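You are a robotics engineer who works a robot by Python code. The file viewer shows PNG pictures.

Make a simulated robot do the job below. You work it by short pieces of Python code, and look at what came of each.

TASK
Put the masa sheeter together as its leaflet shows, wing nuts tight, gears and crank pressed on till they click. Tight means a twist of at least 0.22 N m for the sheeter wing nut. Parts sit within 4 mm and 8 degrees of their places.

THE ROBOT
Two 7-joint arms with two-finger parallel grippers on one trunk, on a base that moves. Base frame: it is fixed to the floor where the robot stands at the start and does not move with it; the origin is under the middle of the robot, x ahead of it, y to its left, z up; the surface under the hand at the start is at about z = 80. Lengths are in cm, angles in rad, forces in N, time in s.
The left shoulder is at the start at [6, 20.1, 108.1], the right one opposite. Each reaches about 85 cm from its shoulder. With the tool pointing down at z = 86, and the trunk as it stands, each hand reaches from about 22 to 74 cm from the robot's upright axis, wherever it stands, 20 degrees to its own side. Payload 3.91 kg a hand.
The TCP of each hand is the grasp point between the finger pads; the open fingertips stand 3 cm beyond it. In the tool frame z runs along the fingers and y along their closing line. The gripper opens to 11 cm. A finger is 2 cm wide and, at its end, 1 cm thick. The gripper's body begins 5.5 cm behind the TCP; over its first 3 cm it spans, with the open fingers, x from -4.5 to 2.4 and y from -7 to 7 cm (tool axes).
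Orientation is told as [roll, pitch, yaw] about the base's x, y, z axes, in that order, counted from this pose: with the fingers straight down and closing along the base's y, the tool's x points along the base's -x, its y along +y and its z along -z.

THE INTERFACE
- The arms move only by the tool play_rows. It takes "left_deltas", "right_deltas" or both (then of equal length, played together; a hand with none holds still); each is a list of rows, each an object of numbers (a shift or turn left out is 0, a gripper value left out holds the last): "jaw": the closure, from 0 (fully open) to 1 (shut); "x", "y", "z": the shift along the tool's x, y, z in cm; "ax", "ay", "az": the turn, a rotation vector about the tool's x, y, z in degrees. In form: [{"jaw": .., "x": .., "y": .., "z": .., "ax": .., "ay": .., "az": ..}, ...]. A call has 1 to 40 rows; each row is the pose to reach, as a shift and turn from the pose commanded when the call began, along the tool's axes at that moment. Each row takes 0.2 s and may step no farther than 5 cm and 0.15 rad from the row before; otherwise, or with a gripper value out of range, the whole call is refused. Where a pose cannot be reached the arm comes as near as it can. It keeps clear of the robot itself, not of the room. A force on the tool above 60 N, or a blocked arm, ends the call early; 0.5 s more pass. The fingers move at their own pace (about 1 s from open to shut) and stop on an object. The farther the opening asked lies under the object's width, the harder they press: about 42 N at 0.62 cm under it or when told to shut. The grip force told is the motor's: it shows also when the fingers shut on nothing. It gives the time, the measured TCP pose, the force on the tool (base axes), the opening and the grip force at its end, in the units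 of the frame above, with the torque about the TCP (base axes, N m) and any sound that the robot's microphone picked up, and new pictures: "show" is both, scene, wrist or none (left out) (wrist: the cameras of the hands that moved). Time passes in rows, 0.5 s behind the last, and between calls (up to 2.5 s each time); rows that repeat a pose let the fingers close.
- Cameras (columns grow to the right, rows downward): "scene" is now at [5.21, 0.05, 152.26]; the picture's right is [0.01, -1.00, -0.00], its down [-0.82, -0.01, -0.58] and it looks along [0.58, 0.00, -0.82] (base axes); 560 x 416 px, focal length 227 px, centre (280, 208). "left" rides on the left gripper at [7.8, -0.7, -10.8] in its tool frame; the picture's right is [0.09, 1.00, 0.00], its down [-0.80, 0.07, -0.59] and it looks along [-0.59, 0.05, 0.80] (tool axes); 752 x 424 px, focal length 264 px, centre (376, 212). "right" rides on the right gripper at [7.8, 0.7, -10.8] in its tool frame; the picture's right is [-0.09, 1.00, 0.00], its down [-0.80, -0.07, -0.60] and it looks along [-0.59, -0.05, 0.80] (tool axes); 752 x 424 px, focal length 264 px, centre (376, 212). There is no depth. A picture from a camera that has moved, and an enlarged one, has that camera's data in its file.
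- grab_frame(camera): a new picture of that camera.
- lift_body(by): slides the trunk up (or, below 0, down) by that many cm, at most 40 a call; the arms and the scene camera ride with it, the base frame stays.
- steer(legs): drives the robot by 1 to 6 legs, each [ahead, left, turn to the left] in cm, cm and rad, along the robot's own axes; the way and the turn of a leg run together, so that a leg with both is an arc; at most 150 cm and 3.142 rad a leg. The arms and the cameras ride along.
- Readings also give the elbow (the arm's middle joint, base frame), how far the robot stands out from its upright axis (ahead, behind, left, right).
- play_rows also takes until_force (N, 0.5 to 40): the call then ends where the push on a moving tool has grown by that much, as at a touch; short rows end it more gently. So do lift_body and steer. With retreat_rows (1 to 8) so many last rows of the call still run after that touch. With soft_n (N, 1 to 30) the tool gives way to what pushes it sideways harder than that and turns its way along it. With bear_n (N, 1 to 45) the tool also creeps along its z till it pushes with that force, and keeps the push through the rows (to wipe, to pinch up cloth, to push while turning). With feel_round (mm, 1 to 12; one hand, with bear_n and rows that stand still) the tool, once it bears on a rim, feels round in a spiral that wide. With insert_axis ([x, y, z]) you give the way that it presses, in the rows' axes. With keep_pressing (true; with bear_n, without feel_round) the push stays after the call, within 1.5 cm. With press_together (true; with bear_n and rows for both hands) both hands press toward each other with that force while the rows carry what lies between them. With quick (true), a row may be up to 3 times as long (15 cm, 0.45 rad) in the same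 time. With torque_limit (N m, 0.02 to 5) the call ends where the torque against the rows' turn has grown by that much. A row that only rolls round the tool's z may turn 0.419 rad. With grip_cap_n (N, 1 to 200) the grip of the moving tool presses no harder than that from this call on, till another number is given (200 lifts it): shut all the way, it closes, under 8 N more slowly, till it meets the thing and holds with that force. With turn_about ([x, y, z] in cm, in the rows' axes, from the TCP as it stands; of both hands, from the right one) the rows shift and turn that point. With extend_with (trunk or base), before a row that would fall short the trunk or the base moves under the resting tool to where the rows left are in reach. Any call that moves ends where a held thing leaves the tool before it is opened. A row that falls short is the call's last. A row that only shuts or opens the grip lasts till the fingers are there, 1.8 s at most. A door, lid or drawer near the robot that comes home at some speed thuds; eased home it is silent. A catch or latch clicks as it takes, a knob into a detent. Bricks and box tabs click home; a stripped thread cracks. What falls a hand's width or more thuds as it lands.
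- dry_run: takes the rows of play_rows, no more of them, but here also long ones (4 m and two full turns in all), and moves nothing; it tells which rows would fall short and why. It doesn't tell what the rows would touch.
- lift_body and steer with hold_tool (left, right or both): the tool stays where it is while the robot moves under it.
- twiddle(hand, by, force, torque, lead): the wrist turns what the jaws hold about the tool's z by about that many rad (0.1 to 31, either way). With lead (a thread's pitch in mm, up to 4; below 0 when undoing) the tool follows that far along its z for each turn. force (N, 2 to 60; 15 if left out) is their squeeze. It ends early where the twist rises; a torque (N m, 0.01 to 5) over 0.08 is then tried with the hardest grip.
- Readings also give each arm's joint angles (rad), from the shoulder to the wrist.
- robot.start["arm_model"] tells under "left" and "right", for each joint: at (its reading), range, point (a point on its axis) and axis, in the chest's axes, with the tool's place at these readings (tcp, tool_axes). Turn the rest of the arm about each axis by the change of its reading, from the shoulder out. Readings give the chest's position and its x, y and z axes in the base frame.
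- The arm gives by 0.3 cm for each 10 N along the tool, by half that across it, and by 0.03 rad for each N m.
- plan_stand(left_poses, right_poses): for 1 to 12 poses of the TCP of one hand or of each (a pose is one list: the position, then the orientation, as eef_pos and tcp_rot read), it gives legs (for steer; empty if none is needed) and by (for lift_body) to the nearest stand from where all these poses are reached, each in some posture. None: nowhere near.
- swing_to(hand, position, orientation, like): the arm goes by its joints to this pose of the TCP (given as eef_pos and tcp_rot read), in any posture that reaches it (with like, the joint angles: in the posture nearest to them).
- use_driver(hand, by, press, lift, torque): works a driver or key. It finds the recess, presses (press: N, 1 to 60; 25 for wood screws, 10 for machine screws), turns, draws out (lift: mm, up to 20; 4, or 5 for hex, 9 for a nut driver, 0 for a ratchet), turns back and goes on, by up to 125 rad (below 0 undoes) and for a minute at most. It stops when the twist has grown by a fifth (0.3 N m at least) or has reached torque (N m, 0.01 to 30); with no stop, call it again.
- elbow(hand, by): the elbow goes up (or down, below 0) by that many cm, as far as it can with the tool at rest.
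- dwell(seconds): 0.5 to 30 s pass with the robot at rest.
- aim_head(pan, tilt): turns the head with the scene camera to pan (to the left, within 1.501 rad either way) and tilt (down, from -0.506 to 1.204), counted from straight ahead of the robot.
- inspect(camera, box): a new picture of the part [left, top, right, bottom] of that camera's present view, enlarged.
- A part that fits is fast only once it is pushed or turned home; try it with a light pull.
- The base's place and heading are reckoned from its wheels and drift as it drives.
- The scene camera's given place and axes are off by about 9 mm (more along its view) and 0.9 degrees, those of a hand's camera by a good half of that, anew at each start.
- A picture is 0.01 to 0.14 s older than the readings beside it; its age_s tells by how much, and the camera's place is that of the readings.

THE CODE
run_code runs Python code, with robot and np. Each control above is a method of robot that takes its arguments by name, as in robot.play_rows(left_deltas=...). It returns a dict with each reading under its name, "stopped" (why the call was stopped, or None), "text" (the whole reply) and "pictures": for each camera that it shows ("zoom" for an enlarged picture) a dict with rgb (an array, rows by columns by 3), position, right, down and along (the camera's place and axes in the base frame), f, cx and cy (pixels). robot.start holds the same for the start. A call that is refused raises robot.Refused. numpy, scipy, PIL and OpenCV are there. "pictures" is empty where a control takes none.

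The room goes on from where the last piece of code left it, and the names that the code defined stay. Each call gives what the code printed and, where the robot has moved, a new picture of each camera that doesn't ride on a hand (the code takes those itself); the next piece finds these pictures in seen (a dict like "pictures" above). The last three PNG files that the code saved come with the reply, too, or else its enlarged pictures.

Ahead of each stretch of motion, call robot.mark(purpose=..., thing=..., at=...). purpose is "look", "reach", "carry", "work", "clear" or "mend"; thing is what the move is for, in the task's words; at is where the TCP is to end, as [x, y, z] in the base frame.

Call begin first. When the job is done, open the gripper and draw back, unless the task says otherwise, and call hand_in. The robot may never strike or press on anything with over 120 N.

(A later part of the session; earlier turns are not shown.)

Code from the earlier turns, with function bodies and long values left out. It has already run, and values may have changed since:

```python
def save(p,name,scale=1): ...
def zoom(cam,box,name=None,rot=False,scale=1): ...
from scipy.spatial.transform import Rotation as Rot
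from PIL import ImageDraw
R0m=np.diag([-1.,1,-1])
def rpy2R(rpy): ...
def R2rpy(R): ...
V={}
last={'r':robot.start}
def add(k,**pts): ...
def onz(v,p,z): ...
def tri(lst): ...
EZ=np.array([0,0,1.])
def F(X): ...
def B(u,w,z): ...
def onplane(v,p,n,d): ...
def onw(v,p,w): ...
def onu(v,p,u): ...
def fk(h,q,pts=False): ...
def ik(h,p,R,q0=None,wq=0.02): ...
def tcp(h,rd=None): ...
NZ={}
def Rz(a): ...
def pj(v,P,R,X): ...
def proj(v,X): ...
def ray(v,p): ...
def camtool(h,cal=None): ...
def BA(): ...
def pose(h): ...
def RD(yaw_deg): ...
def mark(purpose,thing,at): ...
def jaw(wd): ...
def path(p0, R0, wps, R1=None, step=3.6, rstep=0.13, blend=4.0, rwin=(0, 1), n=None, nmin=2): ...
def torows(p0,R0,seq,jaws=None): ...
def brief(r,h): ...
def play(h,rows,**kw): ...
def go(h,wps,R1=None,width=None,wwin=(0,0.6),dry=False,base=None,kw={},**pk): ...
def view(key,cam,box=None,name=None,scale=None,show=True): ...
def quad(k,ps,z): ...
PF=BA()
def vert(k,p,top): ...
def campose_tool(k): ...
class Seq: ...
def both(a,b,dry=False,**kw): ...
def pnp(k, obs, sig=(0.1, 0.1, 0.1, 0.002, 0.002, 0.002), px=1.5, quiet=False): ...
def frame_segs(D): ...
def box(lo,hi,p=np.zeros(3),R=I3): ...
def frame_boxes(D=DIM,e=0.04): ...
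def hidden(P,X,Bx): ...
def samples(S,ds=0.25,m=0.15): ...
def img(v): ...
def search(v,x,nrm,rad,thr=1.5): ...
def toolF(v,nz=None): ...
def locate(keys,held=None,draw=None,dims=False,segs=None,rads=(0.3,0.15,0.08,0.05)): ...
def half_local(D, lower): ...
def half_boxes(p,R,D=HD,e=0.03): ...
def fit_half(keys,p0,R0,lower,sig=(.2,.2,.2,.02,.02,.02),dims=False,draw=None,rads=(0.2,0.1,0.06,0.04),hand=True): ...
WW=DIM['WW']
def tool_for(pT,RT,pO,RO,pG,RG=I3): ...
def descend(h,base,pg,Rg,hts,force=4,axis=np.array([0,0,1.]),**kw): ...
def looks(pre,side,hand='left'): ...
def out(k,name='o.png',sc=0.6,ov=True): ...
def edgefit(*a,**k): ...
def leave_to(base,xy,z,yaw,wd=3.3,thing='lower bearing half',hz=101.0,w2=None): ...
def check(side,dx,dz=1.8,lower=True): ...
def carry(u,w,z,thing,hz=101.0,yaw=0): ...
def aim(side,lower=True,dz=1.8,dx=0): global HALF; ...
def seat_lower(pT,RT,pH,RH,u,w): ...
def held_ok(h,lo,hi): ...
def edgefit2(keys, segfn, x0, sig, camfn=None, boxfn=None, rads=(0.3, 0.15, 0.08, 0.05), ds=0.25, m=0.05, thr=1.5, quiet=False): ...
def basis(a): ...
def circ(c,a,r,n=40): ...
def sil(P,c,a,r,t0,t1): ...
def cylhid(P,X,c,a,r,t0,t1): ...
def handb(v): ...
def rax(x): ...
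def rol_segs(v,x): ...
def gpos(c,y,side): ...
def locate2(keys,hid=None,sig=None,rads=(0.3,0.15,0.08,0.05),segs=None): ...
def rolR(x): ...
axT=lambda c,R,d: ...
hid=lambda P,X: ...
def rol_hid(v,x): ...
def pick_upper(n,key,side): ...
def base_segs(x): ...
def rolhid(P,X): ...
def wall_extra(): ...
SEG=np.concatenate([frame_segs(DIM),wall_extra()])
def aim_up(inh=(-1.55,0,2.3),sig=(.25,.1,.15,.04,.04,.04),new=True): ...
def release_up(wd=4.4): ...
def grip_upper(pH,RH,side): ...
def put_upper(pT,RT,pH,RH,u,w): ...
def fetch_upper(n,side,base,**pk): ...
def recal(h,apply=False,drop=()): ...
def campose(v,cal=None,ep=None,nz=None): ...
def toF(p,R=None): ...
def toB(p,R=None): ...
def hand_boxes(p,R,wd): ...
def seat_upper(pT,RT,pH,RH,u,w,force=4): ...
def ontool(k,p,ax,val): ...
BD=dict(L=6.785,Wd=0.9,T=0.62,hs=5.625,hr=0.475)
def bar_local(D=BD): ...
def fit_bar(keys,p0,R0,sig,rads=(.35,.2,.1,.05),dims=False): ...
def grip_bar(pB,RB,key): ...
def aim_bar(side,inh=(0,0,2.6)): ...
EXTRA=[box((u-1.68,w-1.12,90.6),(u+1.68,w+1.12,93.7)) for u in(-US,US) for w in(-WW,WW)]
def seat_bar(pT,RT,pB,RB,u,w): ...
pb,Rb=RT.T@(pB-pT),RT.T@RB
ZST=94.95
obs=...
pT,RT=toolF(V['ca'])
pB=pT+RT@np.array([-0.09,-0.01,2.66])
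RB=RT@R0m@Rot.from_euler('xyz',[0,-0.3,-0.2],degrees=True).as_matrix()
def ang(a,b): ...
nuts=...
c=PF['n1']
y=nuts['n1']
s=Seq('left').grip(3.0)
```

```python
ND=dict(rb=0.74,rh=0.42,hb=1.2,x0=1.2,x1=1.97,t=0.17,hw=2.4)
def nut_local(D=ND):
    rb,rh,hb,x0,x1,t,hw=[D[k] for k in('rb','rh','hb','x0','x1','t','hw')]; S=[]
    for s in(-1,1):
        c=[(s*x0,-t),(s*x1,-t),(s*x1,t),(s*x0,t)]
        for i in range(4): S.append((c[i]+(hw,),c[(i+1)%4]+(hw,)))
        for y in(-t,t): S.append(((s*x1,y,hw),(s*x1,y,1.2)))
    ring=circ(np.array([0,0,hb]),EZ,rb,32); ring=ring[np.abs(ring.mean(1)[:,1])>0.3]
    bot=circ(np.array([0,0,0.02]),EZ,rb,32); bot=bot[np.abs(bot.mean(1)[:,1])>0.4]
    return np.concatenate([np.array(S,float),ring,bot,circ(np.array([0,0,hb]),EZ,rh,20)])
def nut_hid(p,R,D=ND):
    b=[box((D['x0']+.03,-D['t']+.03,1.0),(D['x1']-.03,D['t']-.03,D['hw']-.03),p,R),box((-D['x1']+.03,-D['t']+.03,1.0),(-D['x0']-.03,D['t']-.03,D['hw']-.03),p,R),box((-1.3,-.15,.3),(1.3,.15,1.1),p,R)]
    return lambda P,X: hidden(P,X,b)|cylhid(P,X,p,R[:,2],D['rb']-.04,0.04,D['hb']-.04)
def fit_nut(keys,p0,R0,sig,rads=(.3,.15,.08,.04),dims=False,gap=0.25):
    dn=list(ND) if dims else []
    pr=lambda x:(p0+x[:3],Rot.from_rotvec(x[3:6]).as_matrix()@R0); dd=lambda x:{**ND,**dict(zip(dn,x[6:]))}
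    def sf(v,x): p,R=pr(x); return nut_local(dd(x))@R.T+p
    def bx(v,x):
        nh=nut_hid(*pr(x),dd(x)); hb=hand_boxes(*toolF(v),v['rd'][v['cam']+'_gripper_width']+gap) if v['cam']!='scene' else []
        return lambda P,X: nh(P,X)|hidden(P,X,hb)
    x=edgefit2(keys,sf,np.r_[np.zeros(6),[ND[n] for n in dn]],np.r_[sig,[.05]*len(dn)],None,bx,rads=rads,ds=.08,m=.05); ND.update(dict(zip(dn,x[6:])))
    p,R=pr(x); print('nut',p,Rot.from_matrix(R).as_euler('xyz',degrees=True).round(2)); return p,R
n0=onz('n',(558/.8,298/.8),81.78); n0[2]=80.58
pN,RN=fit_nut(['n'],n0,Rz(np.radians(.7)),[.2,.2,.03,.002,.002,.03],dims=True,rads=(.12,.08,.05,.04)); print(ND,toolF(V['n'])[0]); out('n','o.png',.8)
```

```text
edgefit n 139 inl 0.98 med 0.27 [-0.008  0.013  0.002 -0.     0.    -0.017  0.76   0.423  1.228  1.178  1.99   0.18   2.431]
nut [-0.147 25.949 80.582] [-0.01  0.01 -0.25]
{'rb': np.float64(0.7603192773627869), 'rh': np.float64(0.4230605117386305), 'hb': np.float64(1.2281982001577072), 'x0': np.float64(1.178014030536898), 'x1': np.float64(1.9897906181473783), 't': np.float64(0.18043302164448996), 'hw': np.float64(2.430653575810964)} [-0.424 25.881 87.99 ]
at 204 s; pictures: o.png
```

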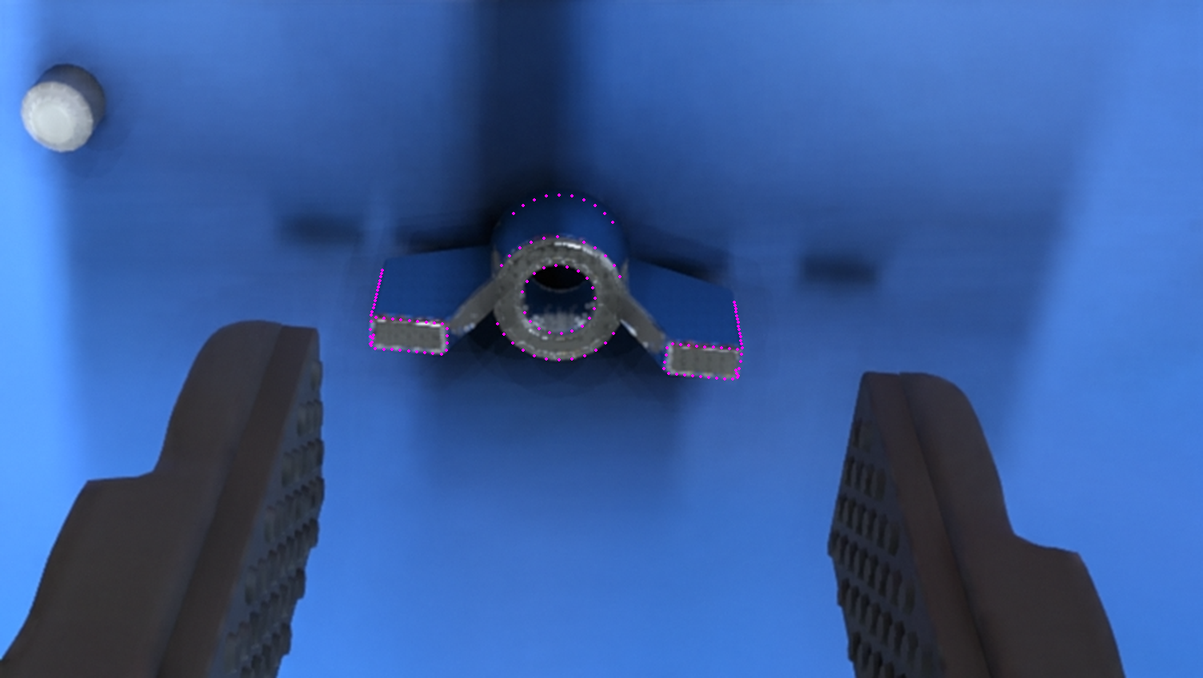

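```python
NZT=3.85
def grip_nut(pN,RN,key='n'):
    y=np.degrees(np.arctan2(RN[1,0],RN[0,0])); z=pN[2]+NZT
    Seq('left',toolF(V[key])).to([[pN[0],pN[1],z+1.9],[pN[0],pN[1],z]],RD(90+y),blend=1,n=6).grip(0).run(grip_cap_n=7.9); held_ok('left',3.7,4.1)
SU=5.635; SW=8.505
grip_nut(pN,RN)
carry(SU,-SW,100.6,'wing nut',hz=103.3,yaw=90)
view('ca','left',[205,50,600,272],scale=2,show=False); view('cc','left',[312,120,437,210],scale=2,show=False); out('ca','o.png',.7); out('cc','o2.png',.7)
view('er','right',[440,100,600,200],scale=2,show=False); out('er','o3.png',.6)
```

```text
t=207.0 left F=[-0.   25.91 84.43] rpy=[ 0.1  0.3 90.1] w=3.91 g=9.8 f=[ 0.  -0.2  0. ] m=[-0.03  0.02  0.01] q=[-0.323, 0.801, -0.398, 1.925, -0.136, 0.469, 1.742] stop=None ["left joints allow a turn about the tool's z of: [5.585, -2.269]"]
t=211.3 left F=[  5.48  -8.61 100.55] rpy=[-0.2 -0.2 89.7] w=3.91 g=9.2 f=[ 0.2 -0.1  0.7] m=[0.01 0.03 0.01] q=[-0.857, 1.121, -0.283, 0.976, -0.014, 1.292, 2.285] stop=None ["left joints allow a turn about the tool's z of: [5.76, -1.047]"]
at 211 s; pictures: scene, o.png, o2.png, o3.png
```

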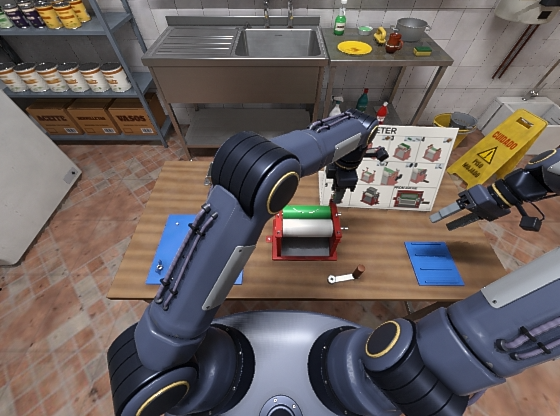

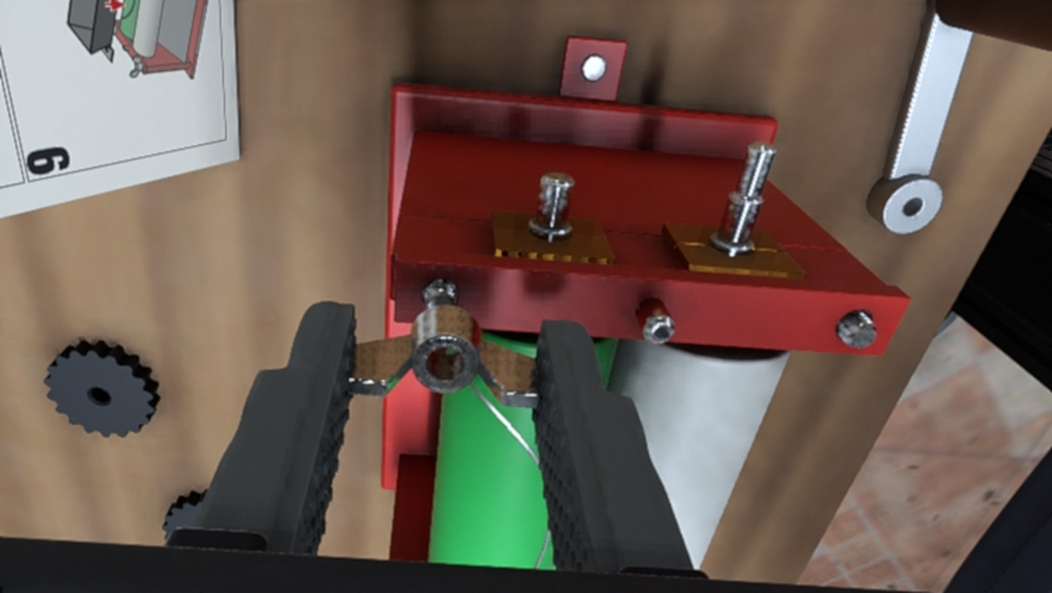

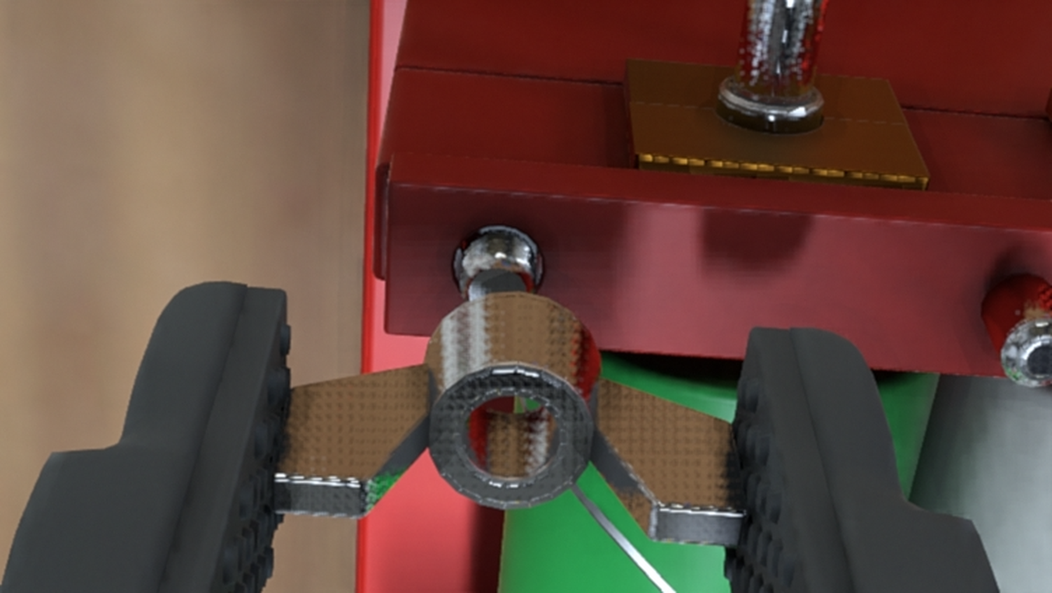

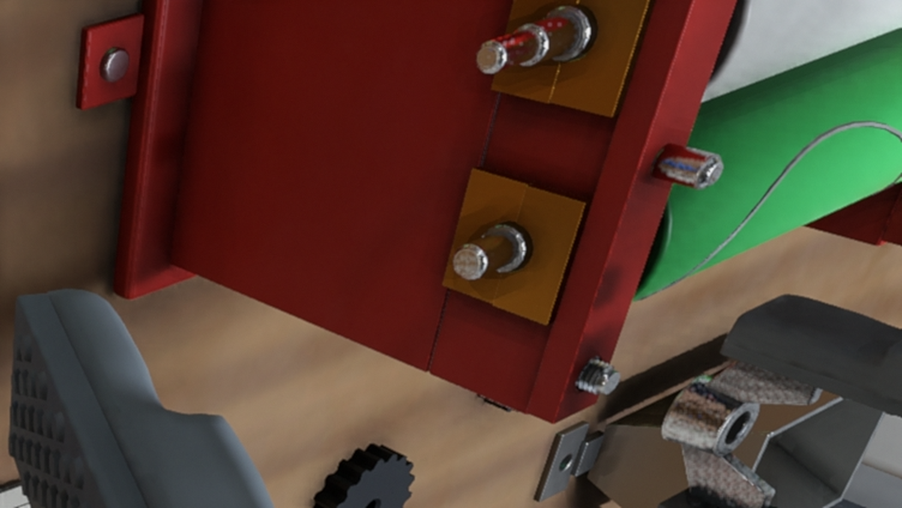

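```python
ZB=94.28
def barsegs(w): return bar_local()[:4]+np.array([0,w,ZB])
def aim_nut(su,sw,new=True,inh=(0,0,NZT)):
    if new:
        view('ca','left',[150,40,600,272],scale=2,show=False); view('cc','left',[312,120,437,210],scale=2,show=False)
    for k in('ca','cc'): V[k].pop('ov',None)
    p0,R0=toolF(V['ca']); pN,RN=fit_nut(['cc'],p0+R0@np.array(inh),R0@R0m@Rz(-np.pi/2),[.2,.05,.08,.01,.01,.03],rads=(.2,.12,.07,.04)); pn,Rn=R0.T@(pN-p0),R0.T@RN
    key=('left',V['ca']['t']); hb=[box((-2.1,-.9,-.1),(2.1,.9,2.5),pN,RN)]
    ex=[b for b in EXTRA if b[1][0]-b[0][0]<5]+[box((-6.74,w-.86,93.7),(6.74,w+.86,ZB-.04)) for w in(-WW,WW)]+[box((-.45,w-.45,ZB),(.45,w+.45,95.5)) for w in(-WW,WW)]+PLACED
    sf=lambda v,x: np.concatenate([SEG,barsegs(np.sign(sw)*WW)+np.array([x[6],x[7],0])])
    bx=lambda v,x:(lambda P,X: hidden(P,X,frame_boxes()+ex+hb+hand_boxes(*toolF(v,{key:x[:6]}),v['rd']['left_gripper_width']))|rolhid(P,X))
    x=edgefit2(['ca','cc'],sf,np.zeros(8),[.2]*3+[.0015]*3+[.05,.05],lambda v,x:campose(v,nz={key:x[:6]}),bx,rads=(.3,.15,.08,.05,.04),m=.12,ds=.2,thr=1.0); NZ[key]=x[:6]
    pT,RT=toolF(V['ca']); pN,RN=pT+RT@pn,RT@Rn
    im=V['cc']['ov']; d=ImageDraw.Draw(im)
    for c,r in[((su,sw,ZST),.3),((su,sw,ZST-.1),.4),((su+x[6],sw+x[7],ZB),.49)]:
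        for a in proj('cc',circ(np.array(c),EZ,r,24)[:,0]): d.ellipse([a[0]-1.5,a[1]-1.5,a[0]+1.5,a[1]+1.5],fill=(0,255,255))
    print('tool',pT,np.degrees(R2rpy(RT)).round(2),'reading',pose('left')[0],'NUT',pN,Rot.from_matrix(RN).as_euler('xyz',degrees=True).round(2),'in hand',pn); return pT,RT,pN,RN
PLACED=[]
pT,RT,pN,RN=aim_nut(SU,-SW,new=False); out('ca','o.png',.7); V['cc']['ov'].crop((350,200,1150,800)).save('o2.png')
```

```text
edgefit n 141 inl 0.94 med 0.62 [-0.031  0.052 -0.001 -0.04   0.001 -0.016]
nut [ 5.518 -8.628 96.714] [-2.09 -0.07 -1.17]
edgefit n 345 inl 0.91 med 0.64 [-0.136 -0.025  0.097  0.     0.    -0.002  0.001  0.101]
tool [  5.414  -8.715 100.663] [-0.1  -0.21 89.62] reading [  5.48   -8.606 100.55 ] NUT [ 5.389 -8.649 96.812] [-2.08 -0.04 -1.27] in hand [-0.052  0.031  3.851]
at 211 s; pictures: o.png, o2.png
```

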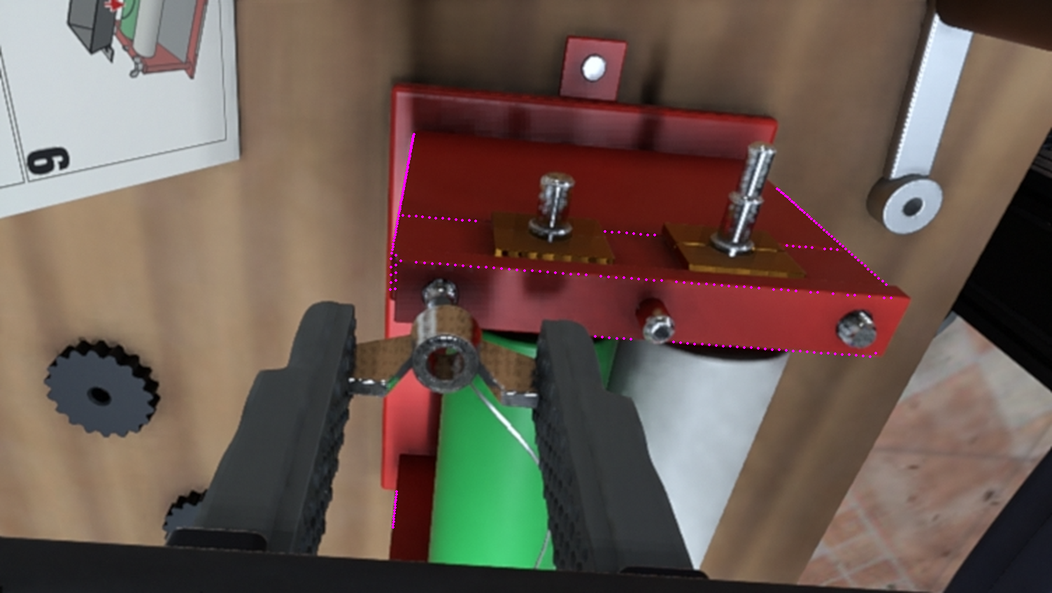

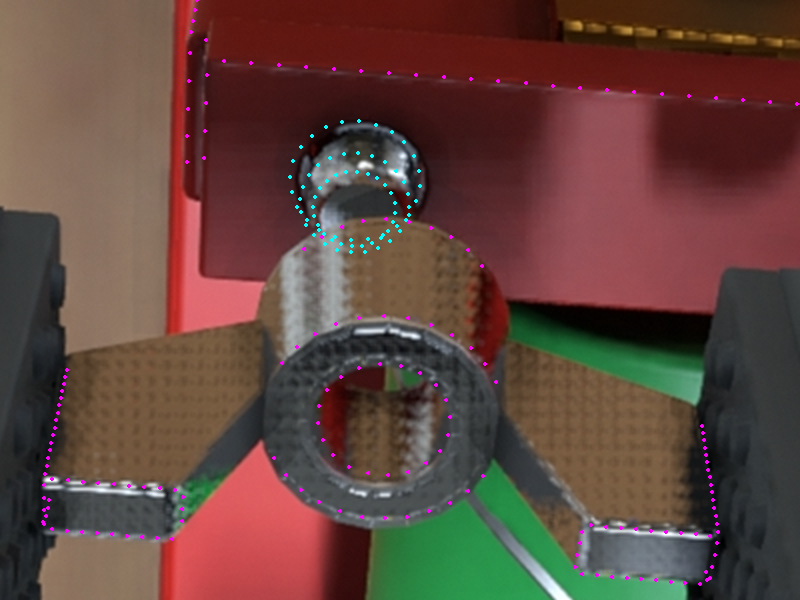

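```python
ZST=95.02
def set_nut(pT,RT,d,zn):
    # d: shift that centres the nut; zn: height of the nut's base now
    pg=pT+np.array([d[0],d[1],ZST-zn]); Rg=RD(np.degrees(R2rpy(RT)[2])); pg=pg+RT@np.array([0,0,NZT])-Rg@np.array([0,0,NZT]); h0=zn-ZST
    mark('carry','wing nut',pg)
    return descend('left',(pT,RT),pg,Rg,[h0-.3,h0*.5,0.5,0.3,0.15,0.03,-0.08,-0.18,-0.28,-0.38,-0.48,-0.58,-0.7],force=3)
r=set_nut(pT,RT,(0.2,0.17),pN[2])
pT,RT,pN,RN=aim_nut(SU,-SW); V['cc']['ov'].crop((350,200,1150,800)).save('o2.png')
view('er','right',[440,100,600,200],scale=2,show=False); out('er','o3.png',.6)
```

```text
t=213.6 left F=[ 5.69 -8.47 98.72] rpy=[ 0.   0.2 89.9] w=3.91 g=9.6 f=[-1.  -0.7  0.2] m=[-0.01 -0.02 -0.01] q=[-0.845, 1.133, -0.281, 1.007, -0.009, 1.241, 2.276] stop=stopped in row 9 (left hand): the force on the tool changed by as much as was asked; the commanded pose now lies on the row's line, as far along as the tool got ["left joints allow a turn about the tool's z of: [5.76, -1.047]", "stopped in row 9 (left hand): the force on the tool changed by as much as was asked; the commanded pose now lies on the row's line, as far along as the tool got"]
edgefit n 140 inl 0.93 med 0.53 [-0.04  -0.053 -0.008 -0.091  0.005 -0.018]
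nut [ 5.611 -8.504 94.928] [-5.41  0.11 -1.28]
edgefit n 337 inl 0.91 med 0.66 [-0.063 -0.031  0.015 -0.     0.002 -0.004 -0.26   0.105]
tool [ 5.592 -8.471 98.801] [-0.01  0.18 89.55] reading [ 5.686 -8.467 98.72 ] NUT [ 5.553 -8.536 94.943] [-5.42  0.22 -1.5 ] in hand [0.053 0.039 3.858]
at 214 s; pictures: scene, o2.png, o3.png
```

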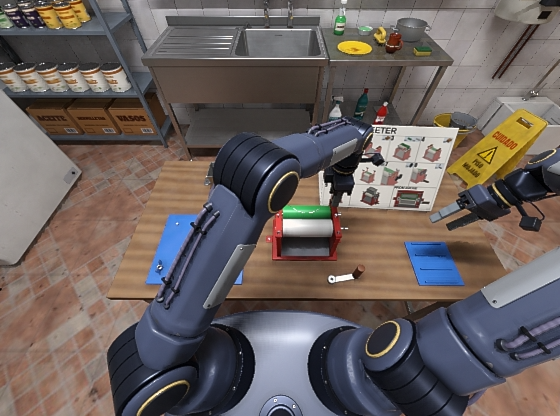

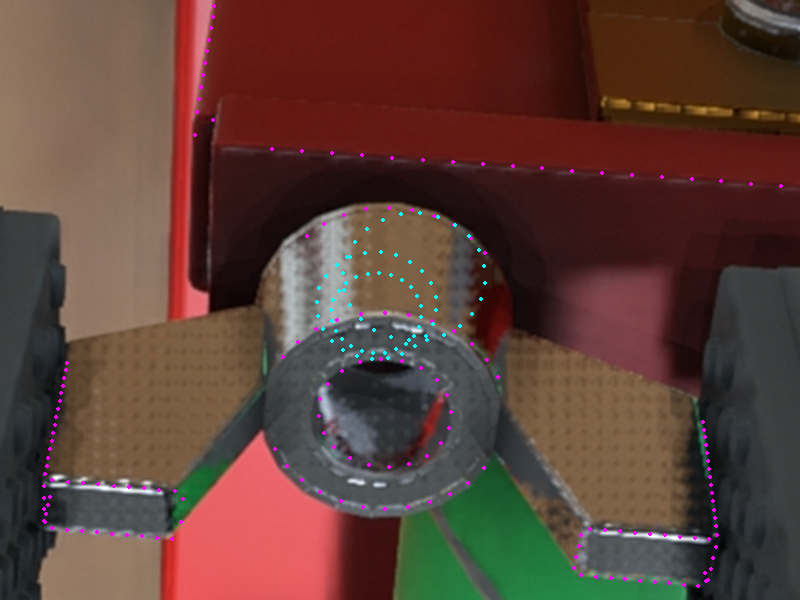

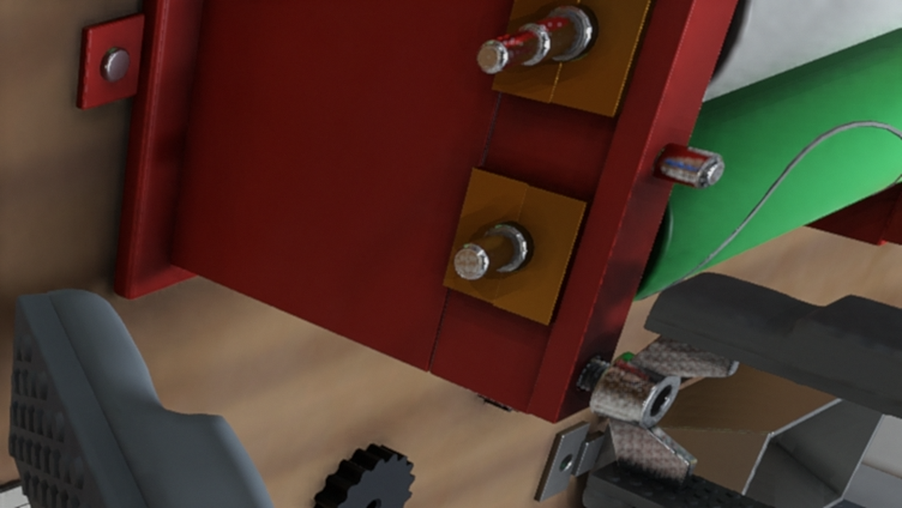

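```python
def turn_rows(deg,n=None,dz=0.0,jw=None,step=22.5,ease=True):
    n=n or int(np.ceil(abs(deg)/step))+(1 if ease else 0); t=np.arange(1,n+1)/n
    if ease and n>2:
        w=np.ones(n); w[0]=w[-1]=.5; t=np.cumsum(w)/w.sum()
    return [dict(az=float(deg*x),**({'z':float(dz*x)} if dz else {}),**({'jaw':jw} if jw is not None else {})) for x in t]
mark('work','wing nut',pT)
Seq('left',(pT,RT)).by([0.02,-0.11,0],n=1).run()
view('cc','left',[312,120,437,210],scale=2,show=False); V['cc']['im'].crop((350,200,1150,800)).save('o.png')
rows=turn_rows(180,step=17)
print(robot.dry_run(left_deltas=rows)['text'])
```

```text
t=214.0 left F=[ 5.72 -8.5  98.72] rpy=[ 0.1  0.1 89.9] w=3.91 g=8.9 f=[-3.3  1.8  0.6] m=[0.06 0.08 0.  ] q=[-0.843, 1.136, -0.279, 1.002, -0.009, 1.244, 2.276] stop=None ["left joints allow a turn about the tool's z of: [5.76, -1.047]"]
every row is in reach
at 214 s; pictures: scene, o.png
```

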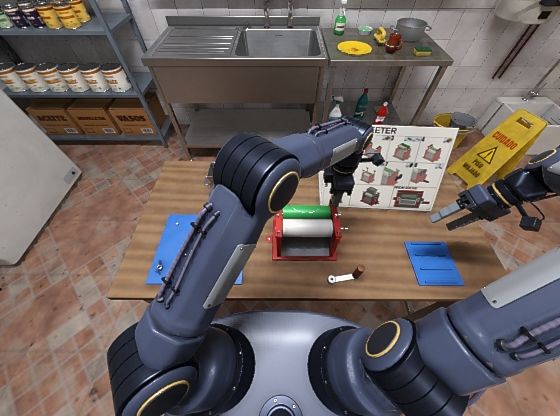

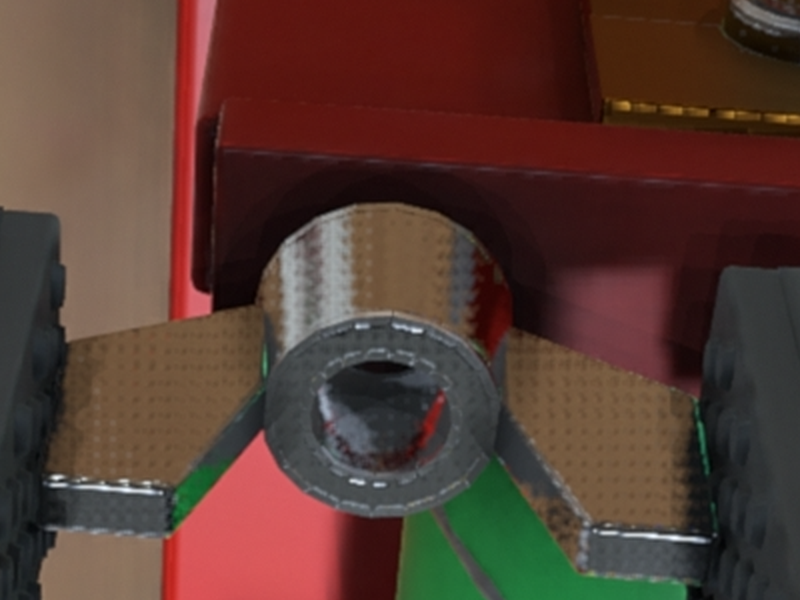

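```python
def zread(): return pose('left')[0][2]
r=play('left',turn_rows(180,step=17),bear_n=3,torque_limit=0.2)
view('cc','left',[312,120,437,210],scale=2,show=False); V['cc']['im'].crop((350,200,1150,800)).save('o.png')
view('er','right',[440,100,600,200],scale=2,show=False); out('er','o3.png',.6)
```

```text
t=216.9 left F=[ 5.54 -8.55 98.63] rpy=[ -0.1   0.1 -90.5] w=3.91 g=9.3 f=[-3.4  0.6  3.5] m=[0.06 0.13 0.03] q=[-0.579, 1.147, 0.307, 0.995, -0.553, 1.323, -0.604] stop=None ["left joints allow a turn about the tool's z of: [2.618, -4.189]"]
at 217 s; pictures: scene, o.png, o3.png
```

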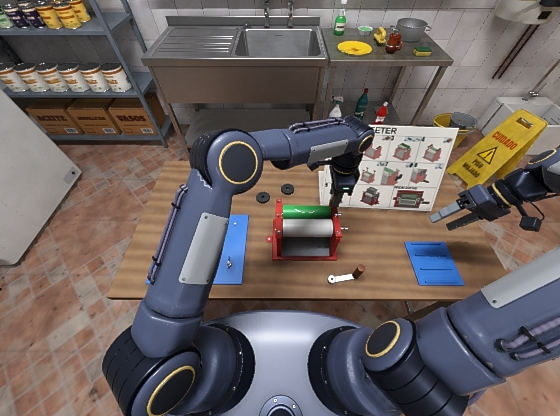

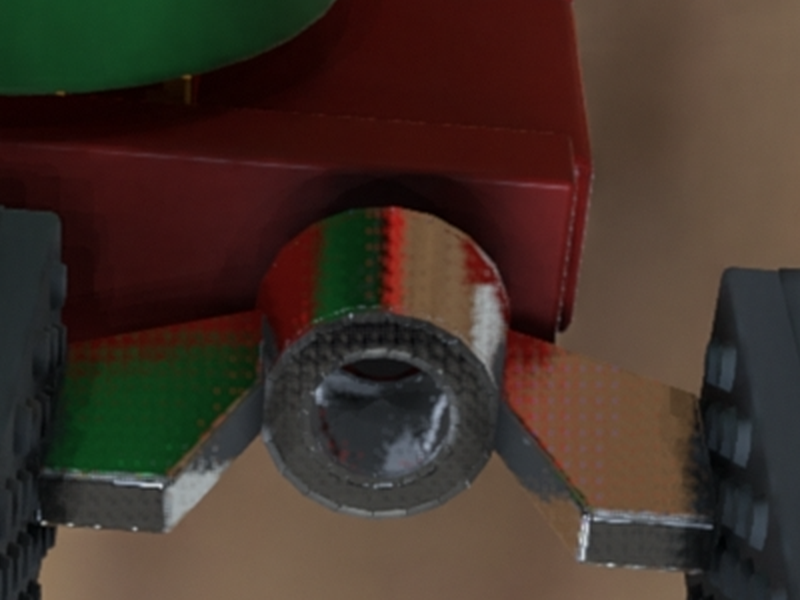

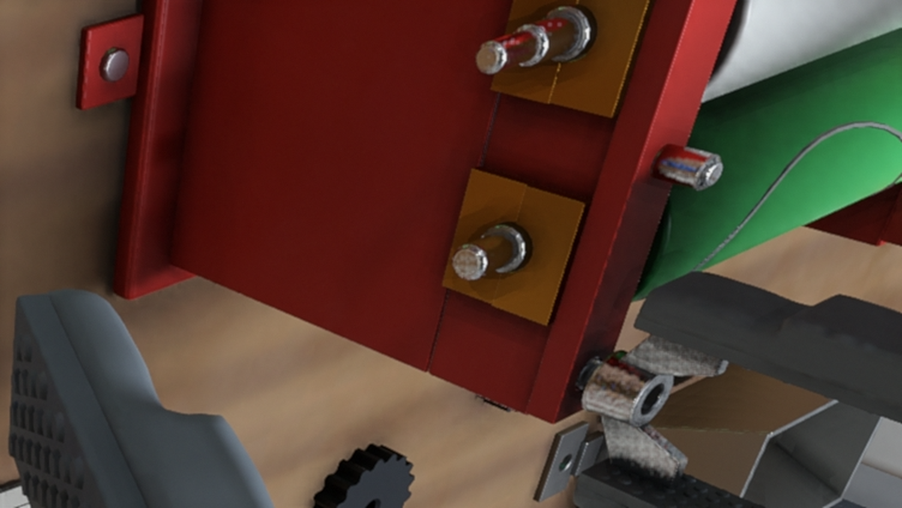

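```python
def regrip(deg=-180,dF=(0,0,0.08),wd=5.0,shut=True):
    p,R=pose('left'); d=R.T@np.array(dF,float); sh=dict(x=float(d[0]),y=float(d[1]),z=float(d[2]))
    rows=[dict(jaw=jaw(wd)),dict(sh)]+[{**sh,**r} for r in turn_rows(deg,step=22.5)]
    if shut: rows.append({**rows[-1],'jaw':1.0})
    return play('left',rows)
def side(name,box=(470,130,595,200)):
    view('er','right',list(box),scale=2,show=False); out('er',name,.6)
side('o.png')
regrip(dF=(-0.04,0,0.08)); held_ok('left',3.7,4.1)
view('cc','left',[312,120,437,210],scale=2,show=False); V['cc']['im'].crop((350,200,1150,800)).resize((480,360)).save('o2.png')
r=play('left',turn_rows(180,step=15),bear_n=3,torque_limit=0.15)
side('o3.png')
```

```text
t=221.8 left F=[ 5.52 -8.53 98.58] rpy=[-0.1  0.2 90. ] w=3.91 g=11.0 f=[-0.3 -1.1 -0.6] m=[ 0.07 -0.04  0.02] q=[-0.869, 1.143, -0.333, 1.009, 0.042, 1.234, 2.255] stop=None ["left joints allow a turn about the tool's z of: [5.76, -1.047]"]
t=224.8 left F=[ 5.54 -8.48 98.48] rpy=[  0.1  -0.1 -89.9] w=3.91 g=10.7 f=[-2.2  2.6  3.3] m=[ 0.08 -0.13  0.03] q=[-0.593, 1.14, 0.269, 1.004, -0.518, 1.302, -0.609] stop=None ["left joints allow a turn about the tool's z of: [2.618, -4.189]"]
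at 225 s; pictures: scene, o.png, o2.png, o3.png
```

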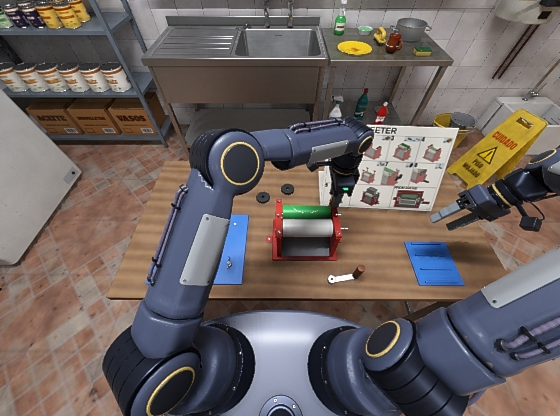

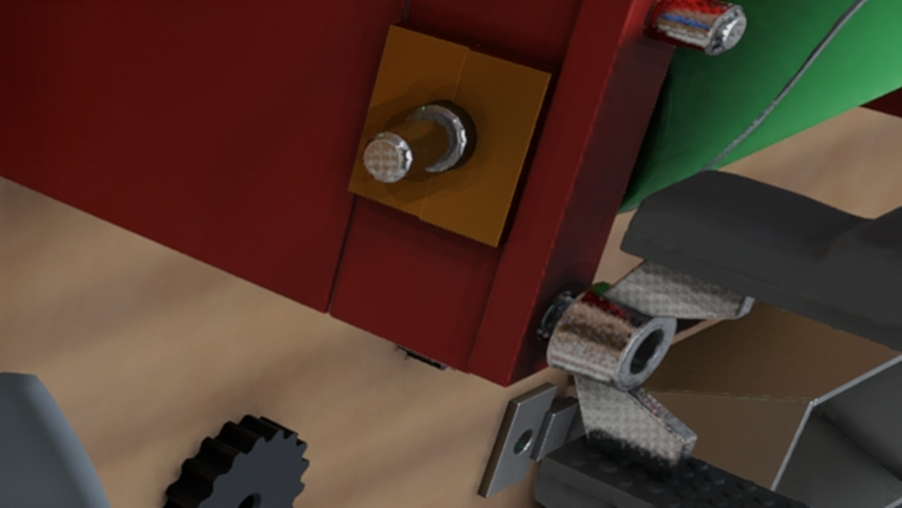

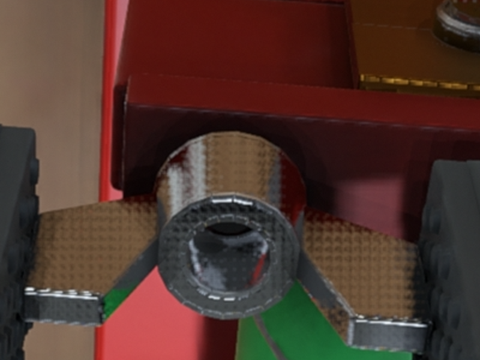

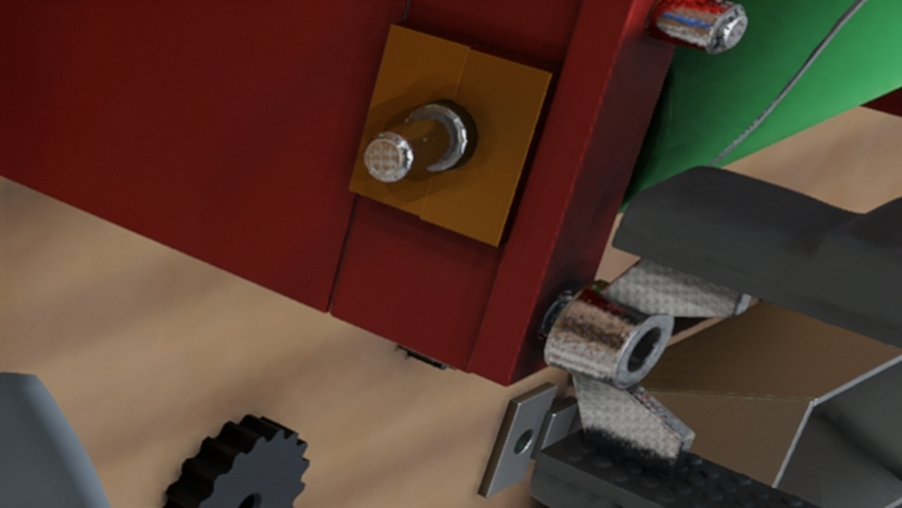

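```python
def nut_gap(su,sw,yaw,z0=94.6,draw=None):
    # side view of the right hand's camera: frame first, then the nut's height
    view('sa','right',[400,50,640,220],scale=2,show=False)
    pl,Rl=pose('left'); lh=hand_boxes(pl,Rl,last['r']['left_gripper_width'])+[box((-2.1,-2.1,-.1),(2.1,2.1,2.5),np.array([su,sw,z0]))]
    key=('right',V['sa']['t']); ex=[b for b in EXTRA if b[1][0]-b[0][0]<5]+[box((-6.74,w-.86,93.7),(6.74,w+.86,ZB-.04)) for w in(-WW,WW)]+PLACED
    S=np.concatenate([SEG,barsegs(-WW),barsegs(WW)])
    x=edgefit2(['sa'],lambda v,x:S,np.zeros(6),[.2]*3+[.003]*3,lambda v,x:campose(v,nz={key:x}),lambda v,x:(lambda P,X: hidden(P,X,frame_boxes()+ex+lh+hand_boxes(*toolF(v,{key:x}),6.8))|rolhid(P,X)),rads=(.4,.2,.1,.06),m=.12,ds=.25,thr=1.0,quiet=True); NZ[key]=x
    q=proj('sa',[su,sw,z0+1]); f0=V['sa']; cx=376+(q[0]-f0['cx'])/f0['f']*264; cy=212+(q[1]-f0['cy'])/f0['f']*264
    view('sb','right',[cx-62,cy-35,cx+63,cy+35],scale=2,show=False)
    p,R=fit_nut(['sb'],np.array([su,sw,z0]),Rz(np.radians(yaw)),[.05,.01,.3,.001,.001,.05],rads=(.2,.12,.07,.05))
    if draw: out('sb',draw,.6)
    return p[2]
z=nut_gap(SU,-SW,0,94.62,'o.png'); print(z-ZB)
```

```text
edgefit n 90 inl 0.78 med 1.06 [-0.005  0.     0.036 -0.    -0.     0.091]
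nut [ 5.63  -8.505 94.656] [-0.   -0.    5.21]
0.37586147059965924
at 225 s; pictures: o.png
```

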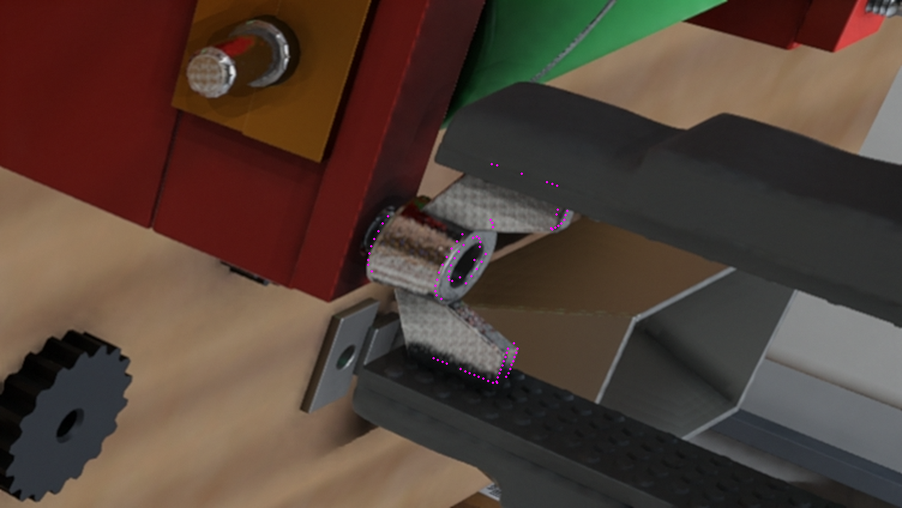

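```python
def stroke(step=18,tl=0.15,dF=(0,0,0.08),bear=3):
    regrip(dF=dF); held_ok('left',3.7,4.1)
    return play('left',turn_rows(180,step=step),bear_n=bear,torque_limit=tl)
for i in range(3):
    r=stroke()
    z=nut_gap(SU,-SW,0,z-0.065,'o.png'); print('gap',z-ZB)
    if r['stopped']: break
```

```text
t=229.8 left F=[ 5.55 -8.51 98.48] rpy=[ 0.2  0.2 90. ] w=3.95 g=5.4 f=[-2.7  0.4 -0.2] m=[0.04 0.01 0.  ] q=[-0.883, 1.154, -0.368, 1.0, 0.075, 1.243, 2.238] stop=None ["left joints allow a turn about the tool's z of: [5.76, -1.047]"]
t=232.5 left F=[ 5.63 -8.43 98.31] rpy=[ -0.2   0.  -90.5] w=3.96 g=5.3 f=[-3.6  1.9  2.5] m=[0.02 0.03 0.  ] q=[-0.604, 1.141, 0.244, 1.002, -0.497, 1.297, -0.627] stop=None ["left joints allow a turn about the tool's z of: [2.618, -4.189]"]
edgefit n 110 inl 0.86 med 0.78 [ 0.079 -0.     0.07   0.    -0.     0.029]
nut [ 5.714 -8.505 94.661] [ 0.01 -0.    1.64]
gap 0.3812807220865011
t=236.9 left F=[ 5.63 -8.44 98.29] rpy=[ 0.2  0.  89.8] w=3.97 g=7.4 f=[-1.4  1.   0.1] m=[-0.01 -0.01 -0.01] q=[-0.894, 1.162, -0.394, 1.0, 0.099, 1.243, 2.224] stop=None ["left joints allow a turn about the tool's z of: [5.76, -1.047]"]
t=239.5 left F=[ 5.58 -8.47 98.11] rpy=[ -0.3  -0.1 -90.1] w=3.97 g=7.4 f=[-3.9  2.3  3.2] m=[0.02 0.08 0.04] q=[-0.613, 1.143, 0.223, 1.0, -0.476, 1.293, -0.63] stop=None ["left joints allow a turn about the tool's z of: [2.618, -4.189]"]
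edgefit n 112 inl 0.84 med 0.85 [ 0.09  -0.     0.007  0.    -0.     0.064]
nut [ 5.725 -8.505 94.603] [ 0.01 -0.    3.64]
gap 0.3227863982882866
t=244.9 left F=[ 5.65 -8.57 98.  ] rpy=[-0.1  0.2 89.7] w=3.95 g=8.1 f=[-0.9  1.2  0.6] m=[ 0.01 -0.04  0.02] q=[-0.904, 1.164, -0.414, 1.009, 0.119, 1.23, 2.215] stop=None ["left joints allow a turn about the tool's z of: [5.76, -1.047]"]
t=247.6 left F=[ 5.67 -8.5  98.11] rpy=[ -0.2   0.1 -90.5] w=3.95 g=7.5 f=[-1.5  3.   2.1] m=[0.02 0.06 0.01] q=[-0.618, 1.141, 0.209, 1.004, -0.468, 1.288, -0.641] stop=None ["left joints allow a turn about the tool's z of: [2.618, -4.189]"]
edgefit n 112 inl 0.85 med 0.89 [ 0.067 -0.     0.009  0.    -0.     0.049]
nut [ 5.702 -8.505 94.546] [ 0.   -0.02  2.79]
gap 0.2664466343074565
at 248 s; pictures: scene, o.png
```

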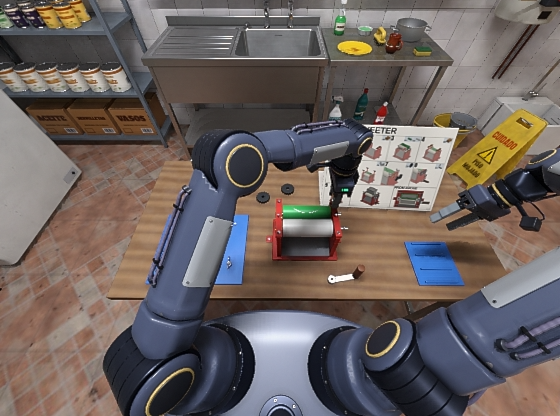

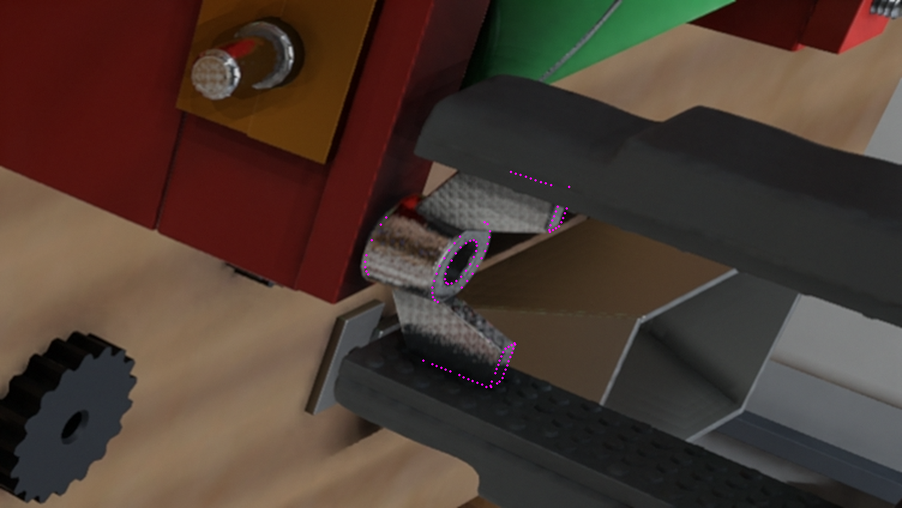

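```python
def stroke(z,step=18,tl=0.15,bear=3,dxy=(0,0)):
    dz=float(np.clip(z+NZT+0.05-zread(),0,0.3))
    regrip(dF=(dxy[0],dxy[1],dz)); held_ok('left',3.7,4.1)
    return play('left',turn_rows(180,step=step),bear_n=bear,torque_limit=tl)
for i in range(5):
    r=stroke(z,step=18 if z-ZB>0.22 else 11,dxy=(-0.03,0.02) if i==0 else (0,0))
    if r['stopped']: break
    z=nut_gap(SU,-SW,0,z-0.06,'o.png'); print('gap',z-ZB)
view('cc','left',[312,120,437,210],scale=2,show=False); V['cc']['im'].crop((350,200,1150,800)).save('o2.png'); side('o.png')
```

```text
t=252.2 left F=[ 5.61 -8.4  98.26] rpy=[-0.1  0.1 90. ] w=3.95 g=9.8 f=[ 0.4 -0.   0. ] m=[-0.09 -0.06 -0.01] q=[-0.911, 1.164, -0.426, 1.007, 0.129, 1.236, 2.211] stop=None ["left joints allow a turn about the tool's z of: [5.76, -1.047]"]
t=254.8 left F=[ 5.55 -8.46 98.07] rpy=[  0.    0.1 -90.2] w=3.92 g=10.0 f=[-0.5  4.5  2.4] m=[0.03 0.04 0.02] q=[-0.625, 1.138, 0.199, 1.004, -0.459, 1.286, -0.641] stop=None ["left joints allow a turn about the tool's z of: [2.618, -4.189]"]
edgefit n 111 inl 0.83 med 1.13 [ 0.054 -0.    -0.009  0.    -0.     0.054]
nut [ 5.689 -8.505 94.477] [ 0.   -0.01  3.11]
gap 0.19720403264753372
t=259.5 left F=[ 5.62 -8.56 98.29] rpy=[-0.1  0.1 90. ] w=3.95 g=8.5 f=[-0.  1.  2.] m=[ 0.01 -0.03 -0.03] q=[-0.915, 1.164, -0.435, 1.007, 0.136, 1.237, 2.204] stop=None ["left joints allow a turn about the tool's z of: [5.76, -1.047]"]
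t=263.5 left F=[ 5.74 -8.39 98.28] rpy=[  0.   -0.2 -90.1] w=3.95 g=7.9 f=[1.5 2.3 2.8] m=[ 0.07 -0.06  0.01] q=[-0.627, 1.133, 0.194, 1.012, -0.452, 1.278, -0.644] stop=None ["left joints allow a turn about the tool's z of: [2.618, -4.189]"]
edgefit n 111 inl 0.74 med 1.27 [ 0.043 -0.     0.002  0.    -0.     0.061]
nut [ 5.678 -8.505 94.419] [ 0.   -0.01  3.51]
gap 0.13916160373715059
t=268.2 left F=[ 5.54 -8.53 98.16] rpy=[ 0.   0.2 90. ] w=3.95 g=10.5 f=[ 2.5 -0.2  0.2] m=[ 0.   -0.03 -0.01] q=[-0.916, 1.166, -0.442, 1.011, 0.147, 1.234, 2.201] stop=None ["left joints allow a turn about the tool's z of: [5.76, -1.047]"]
t=272.2 left F=[ 5.68 -8.32 98.04] rpy=[ -0.1   0.1 -90.2] w=3.95 g=10.2 f=[2.4 2.7 2.5] m=[0.06 0.03 0.07] q=[-0.63, 1.134, 0.187, 1.011, -0.449, 1.279, -0.646] stop=None ["left joints allow a turn about the tool's z of: [2.618, -4.189]"]
edgefit n 112 inl 0.8 med 1.01 [ 0.043 -0.001 -0.001  0.    -0.     0.046]
nut [ 5.678 -8.506 94.358] [ 0.   -0.01  2.63]
gap 0.07817313409378812
t=276.4 left F=[ 5.66 -8.53 98.24] rpy=[-0.2 -0.1 89.8] w=3.98 g=5.0 f=[ 1.1  0.2 -0.3] m=[-0.01 -0.03  0.  ] q=[-0.922, 1.168, -0.45, 1.009, 0.148, 1.237, 2.199] stop=None ["left joints allow a turn about the tool's z of: [5.76, -1.047]"]
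t=278.2 left F=[ 5.57 -8.58 98.03] rpy=[-0.1  0.2 56.6] w=3.65 g=9.3 f=[-1.   0.5 -0.6] m=[ 0.02 -0.01 -0.03] q=[-0.867, 1.15, -0.326, 1.012, 0.037, 1.225, 1.677] stop=stopped in row 5 (left hand): the held thing left the tool; the commanded pose is now the measured one ["left joints allow a turn about the tool's z of: [5.061, -1.571]", 'stopped in row 5 (left hand): the held thing left the tool; the commanded pose is now the measured one']
at 278 s; pictures: scene, o2.png, o.png
```

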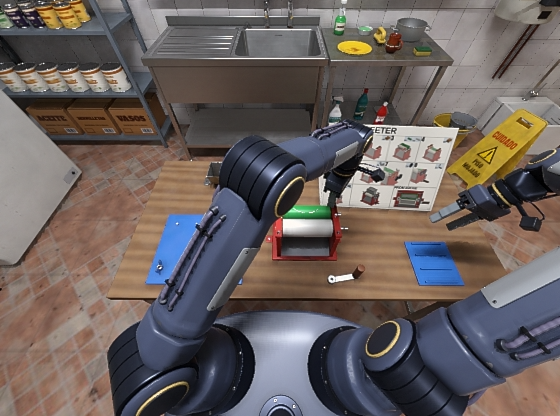

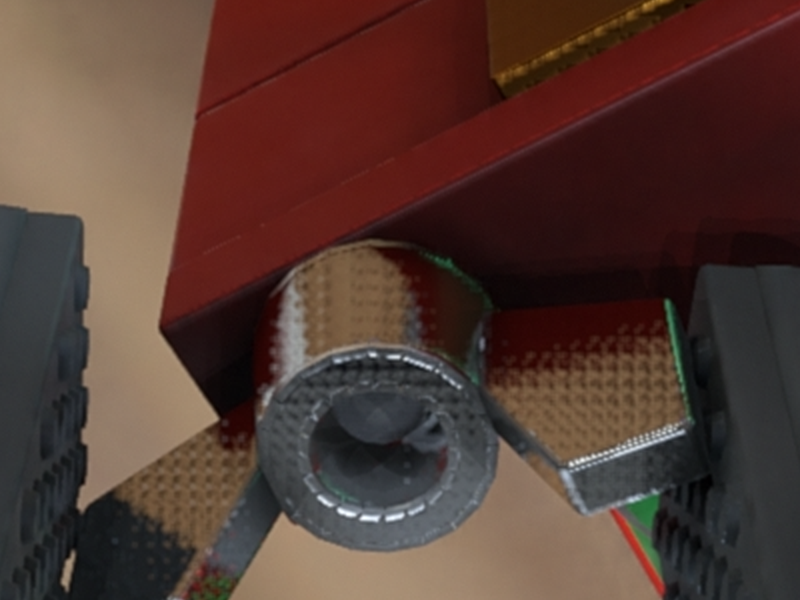

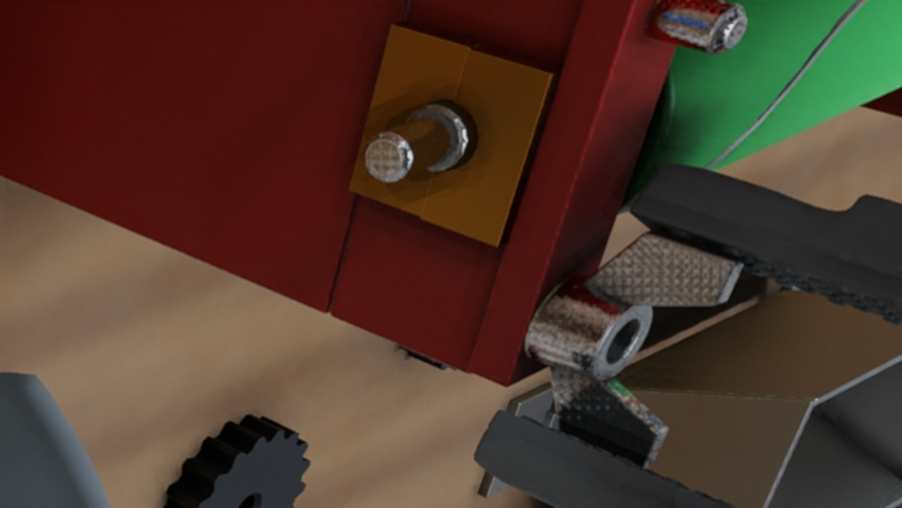

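```python
view('cc','left',[312,130,437,220],scale=2,show=False); p0,R0=toolF(V['cc'])
pN,RN=fit_nut(['cc'],p0+R0@np.array([-.1,0,3.7]),Rz(np.radians(-2)),[.2,.2,.15,.003,.003,.1],rads=(.25,.15,.08,.04),gap=.5); out('cc','o2.png',.5)
print(R0.T@(pN-p0),np.degrees(R2rpy(R0)))
```

```text
edgefit n 151 inl 0.95 med 0.52 [ 0.012  0.03   0.157 -0.    -0.    -0.063]
nut [ 5.607 -8.525 94.441] [-0.02 -0.02 -5.61]
[-0.132  0.006  3.543] [-0.166  0.029 56.612]
at 278 s; pictures: o2.png
```

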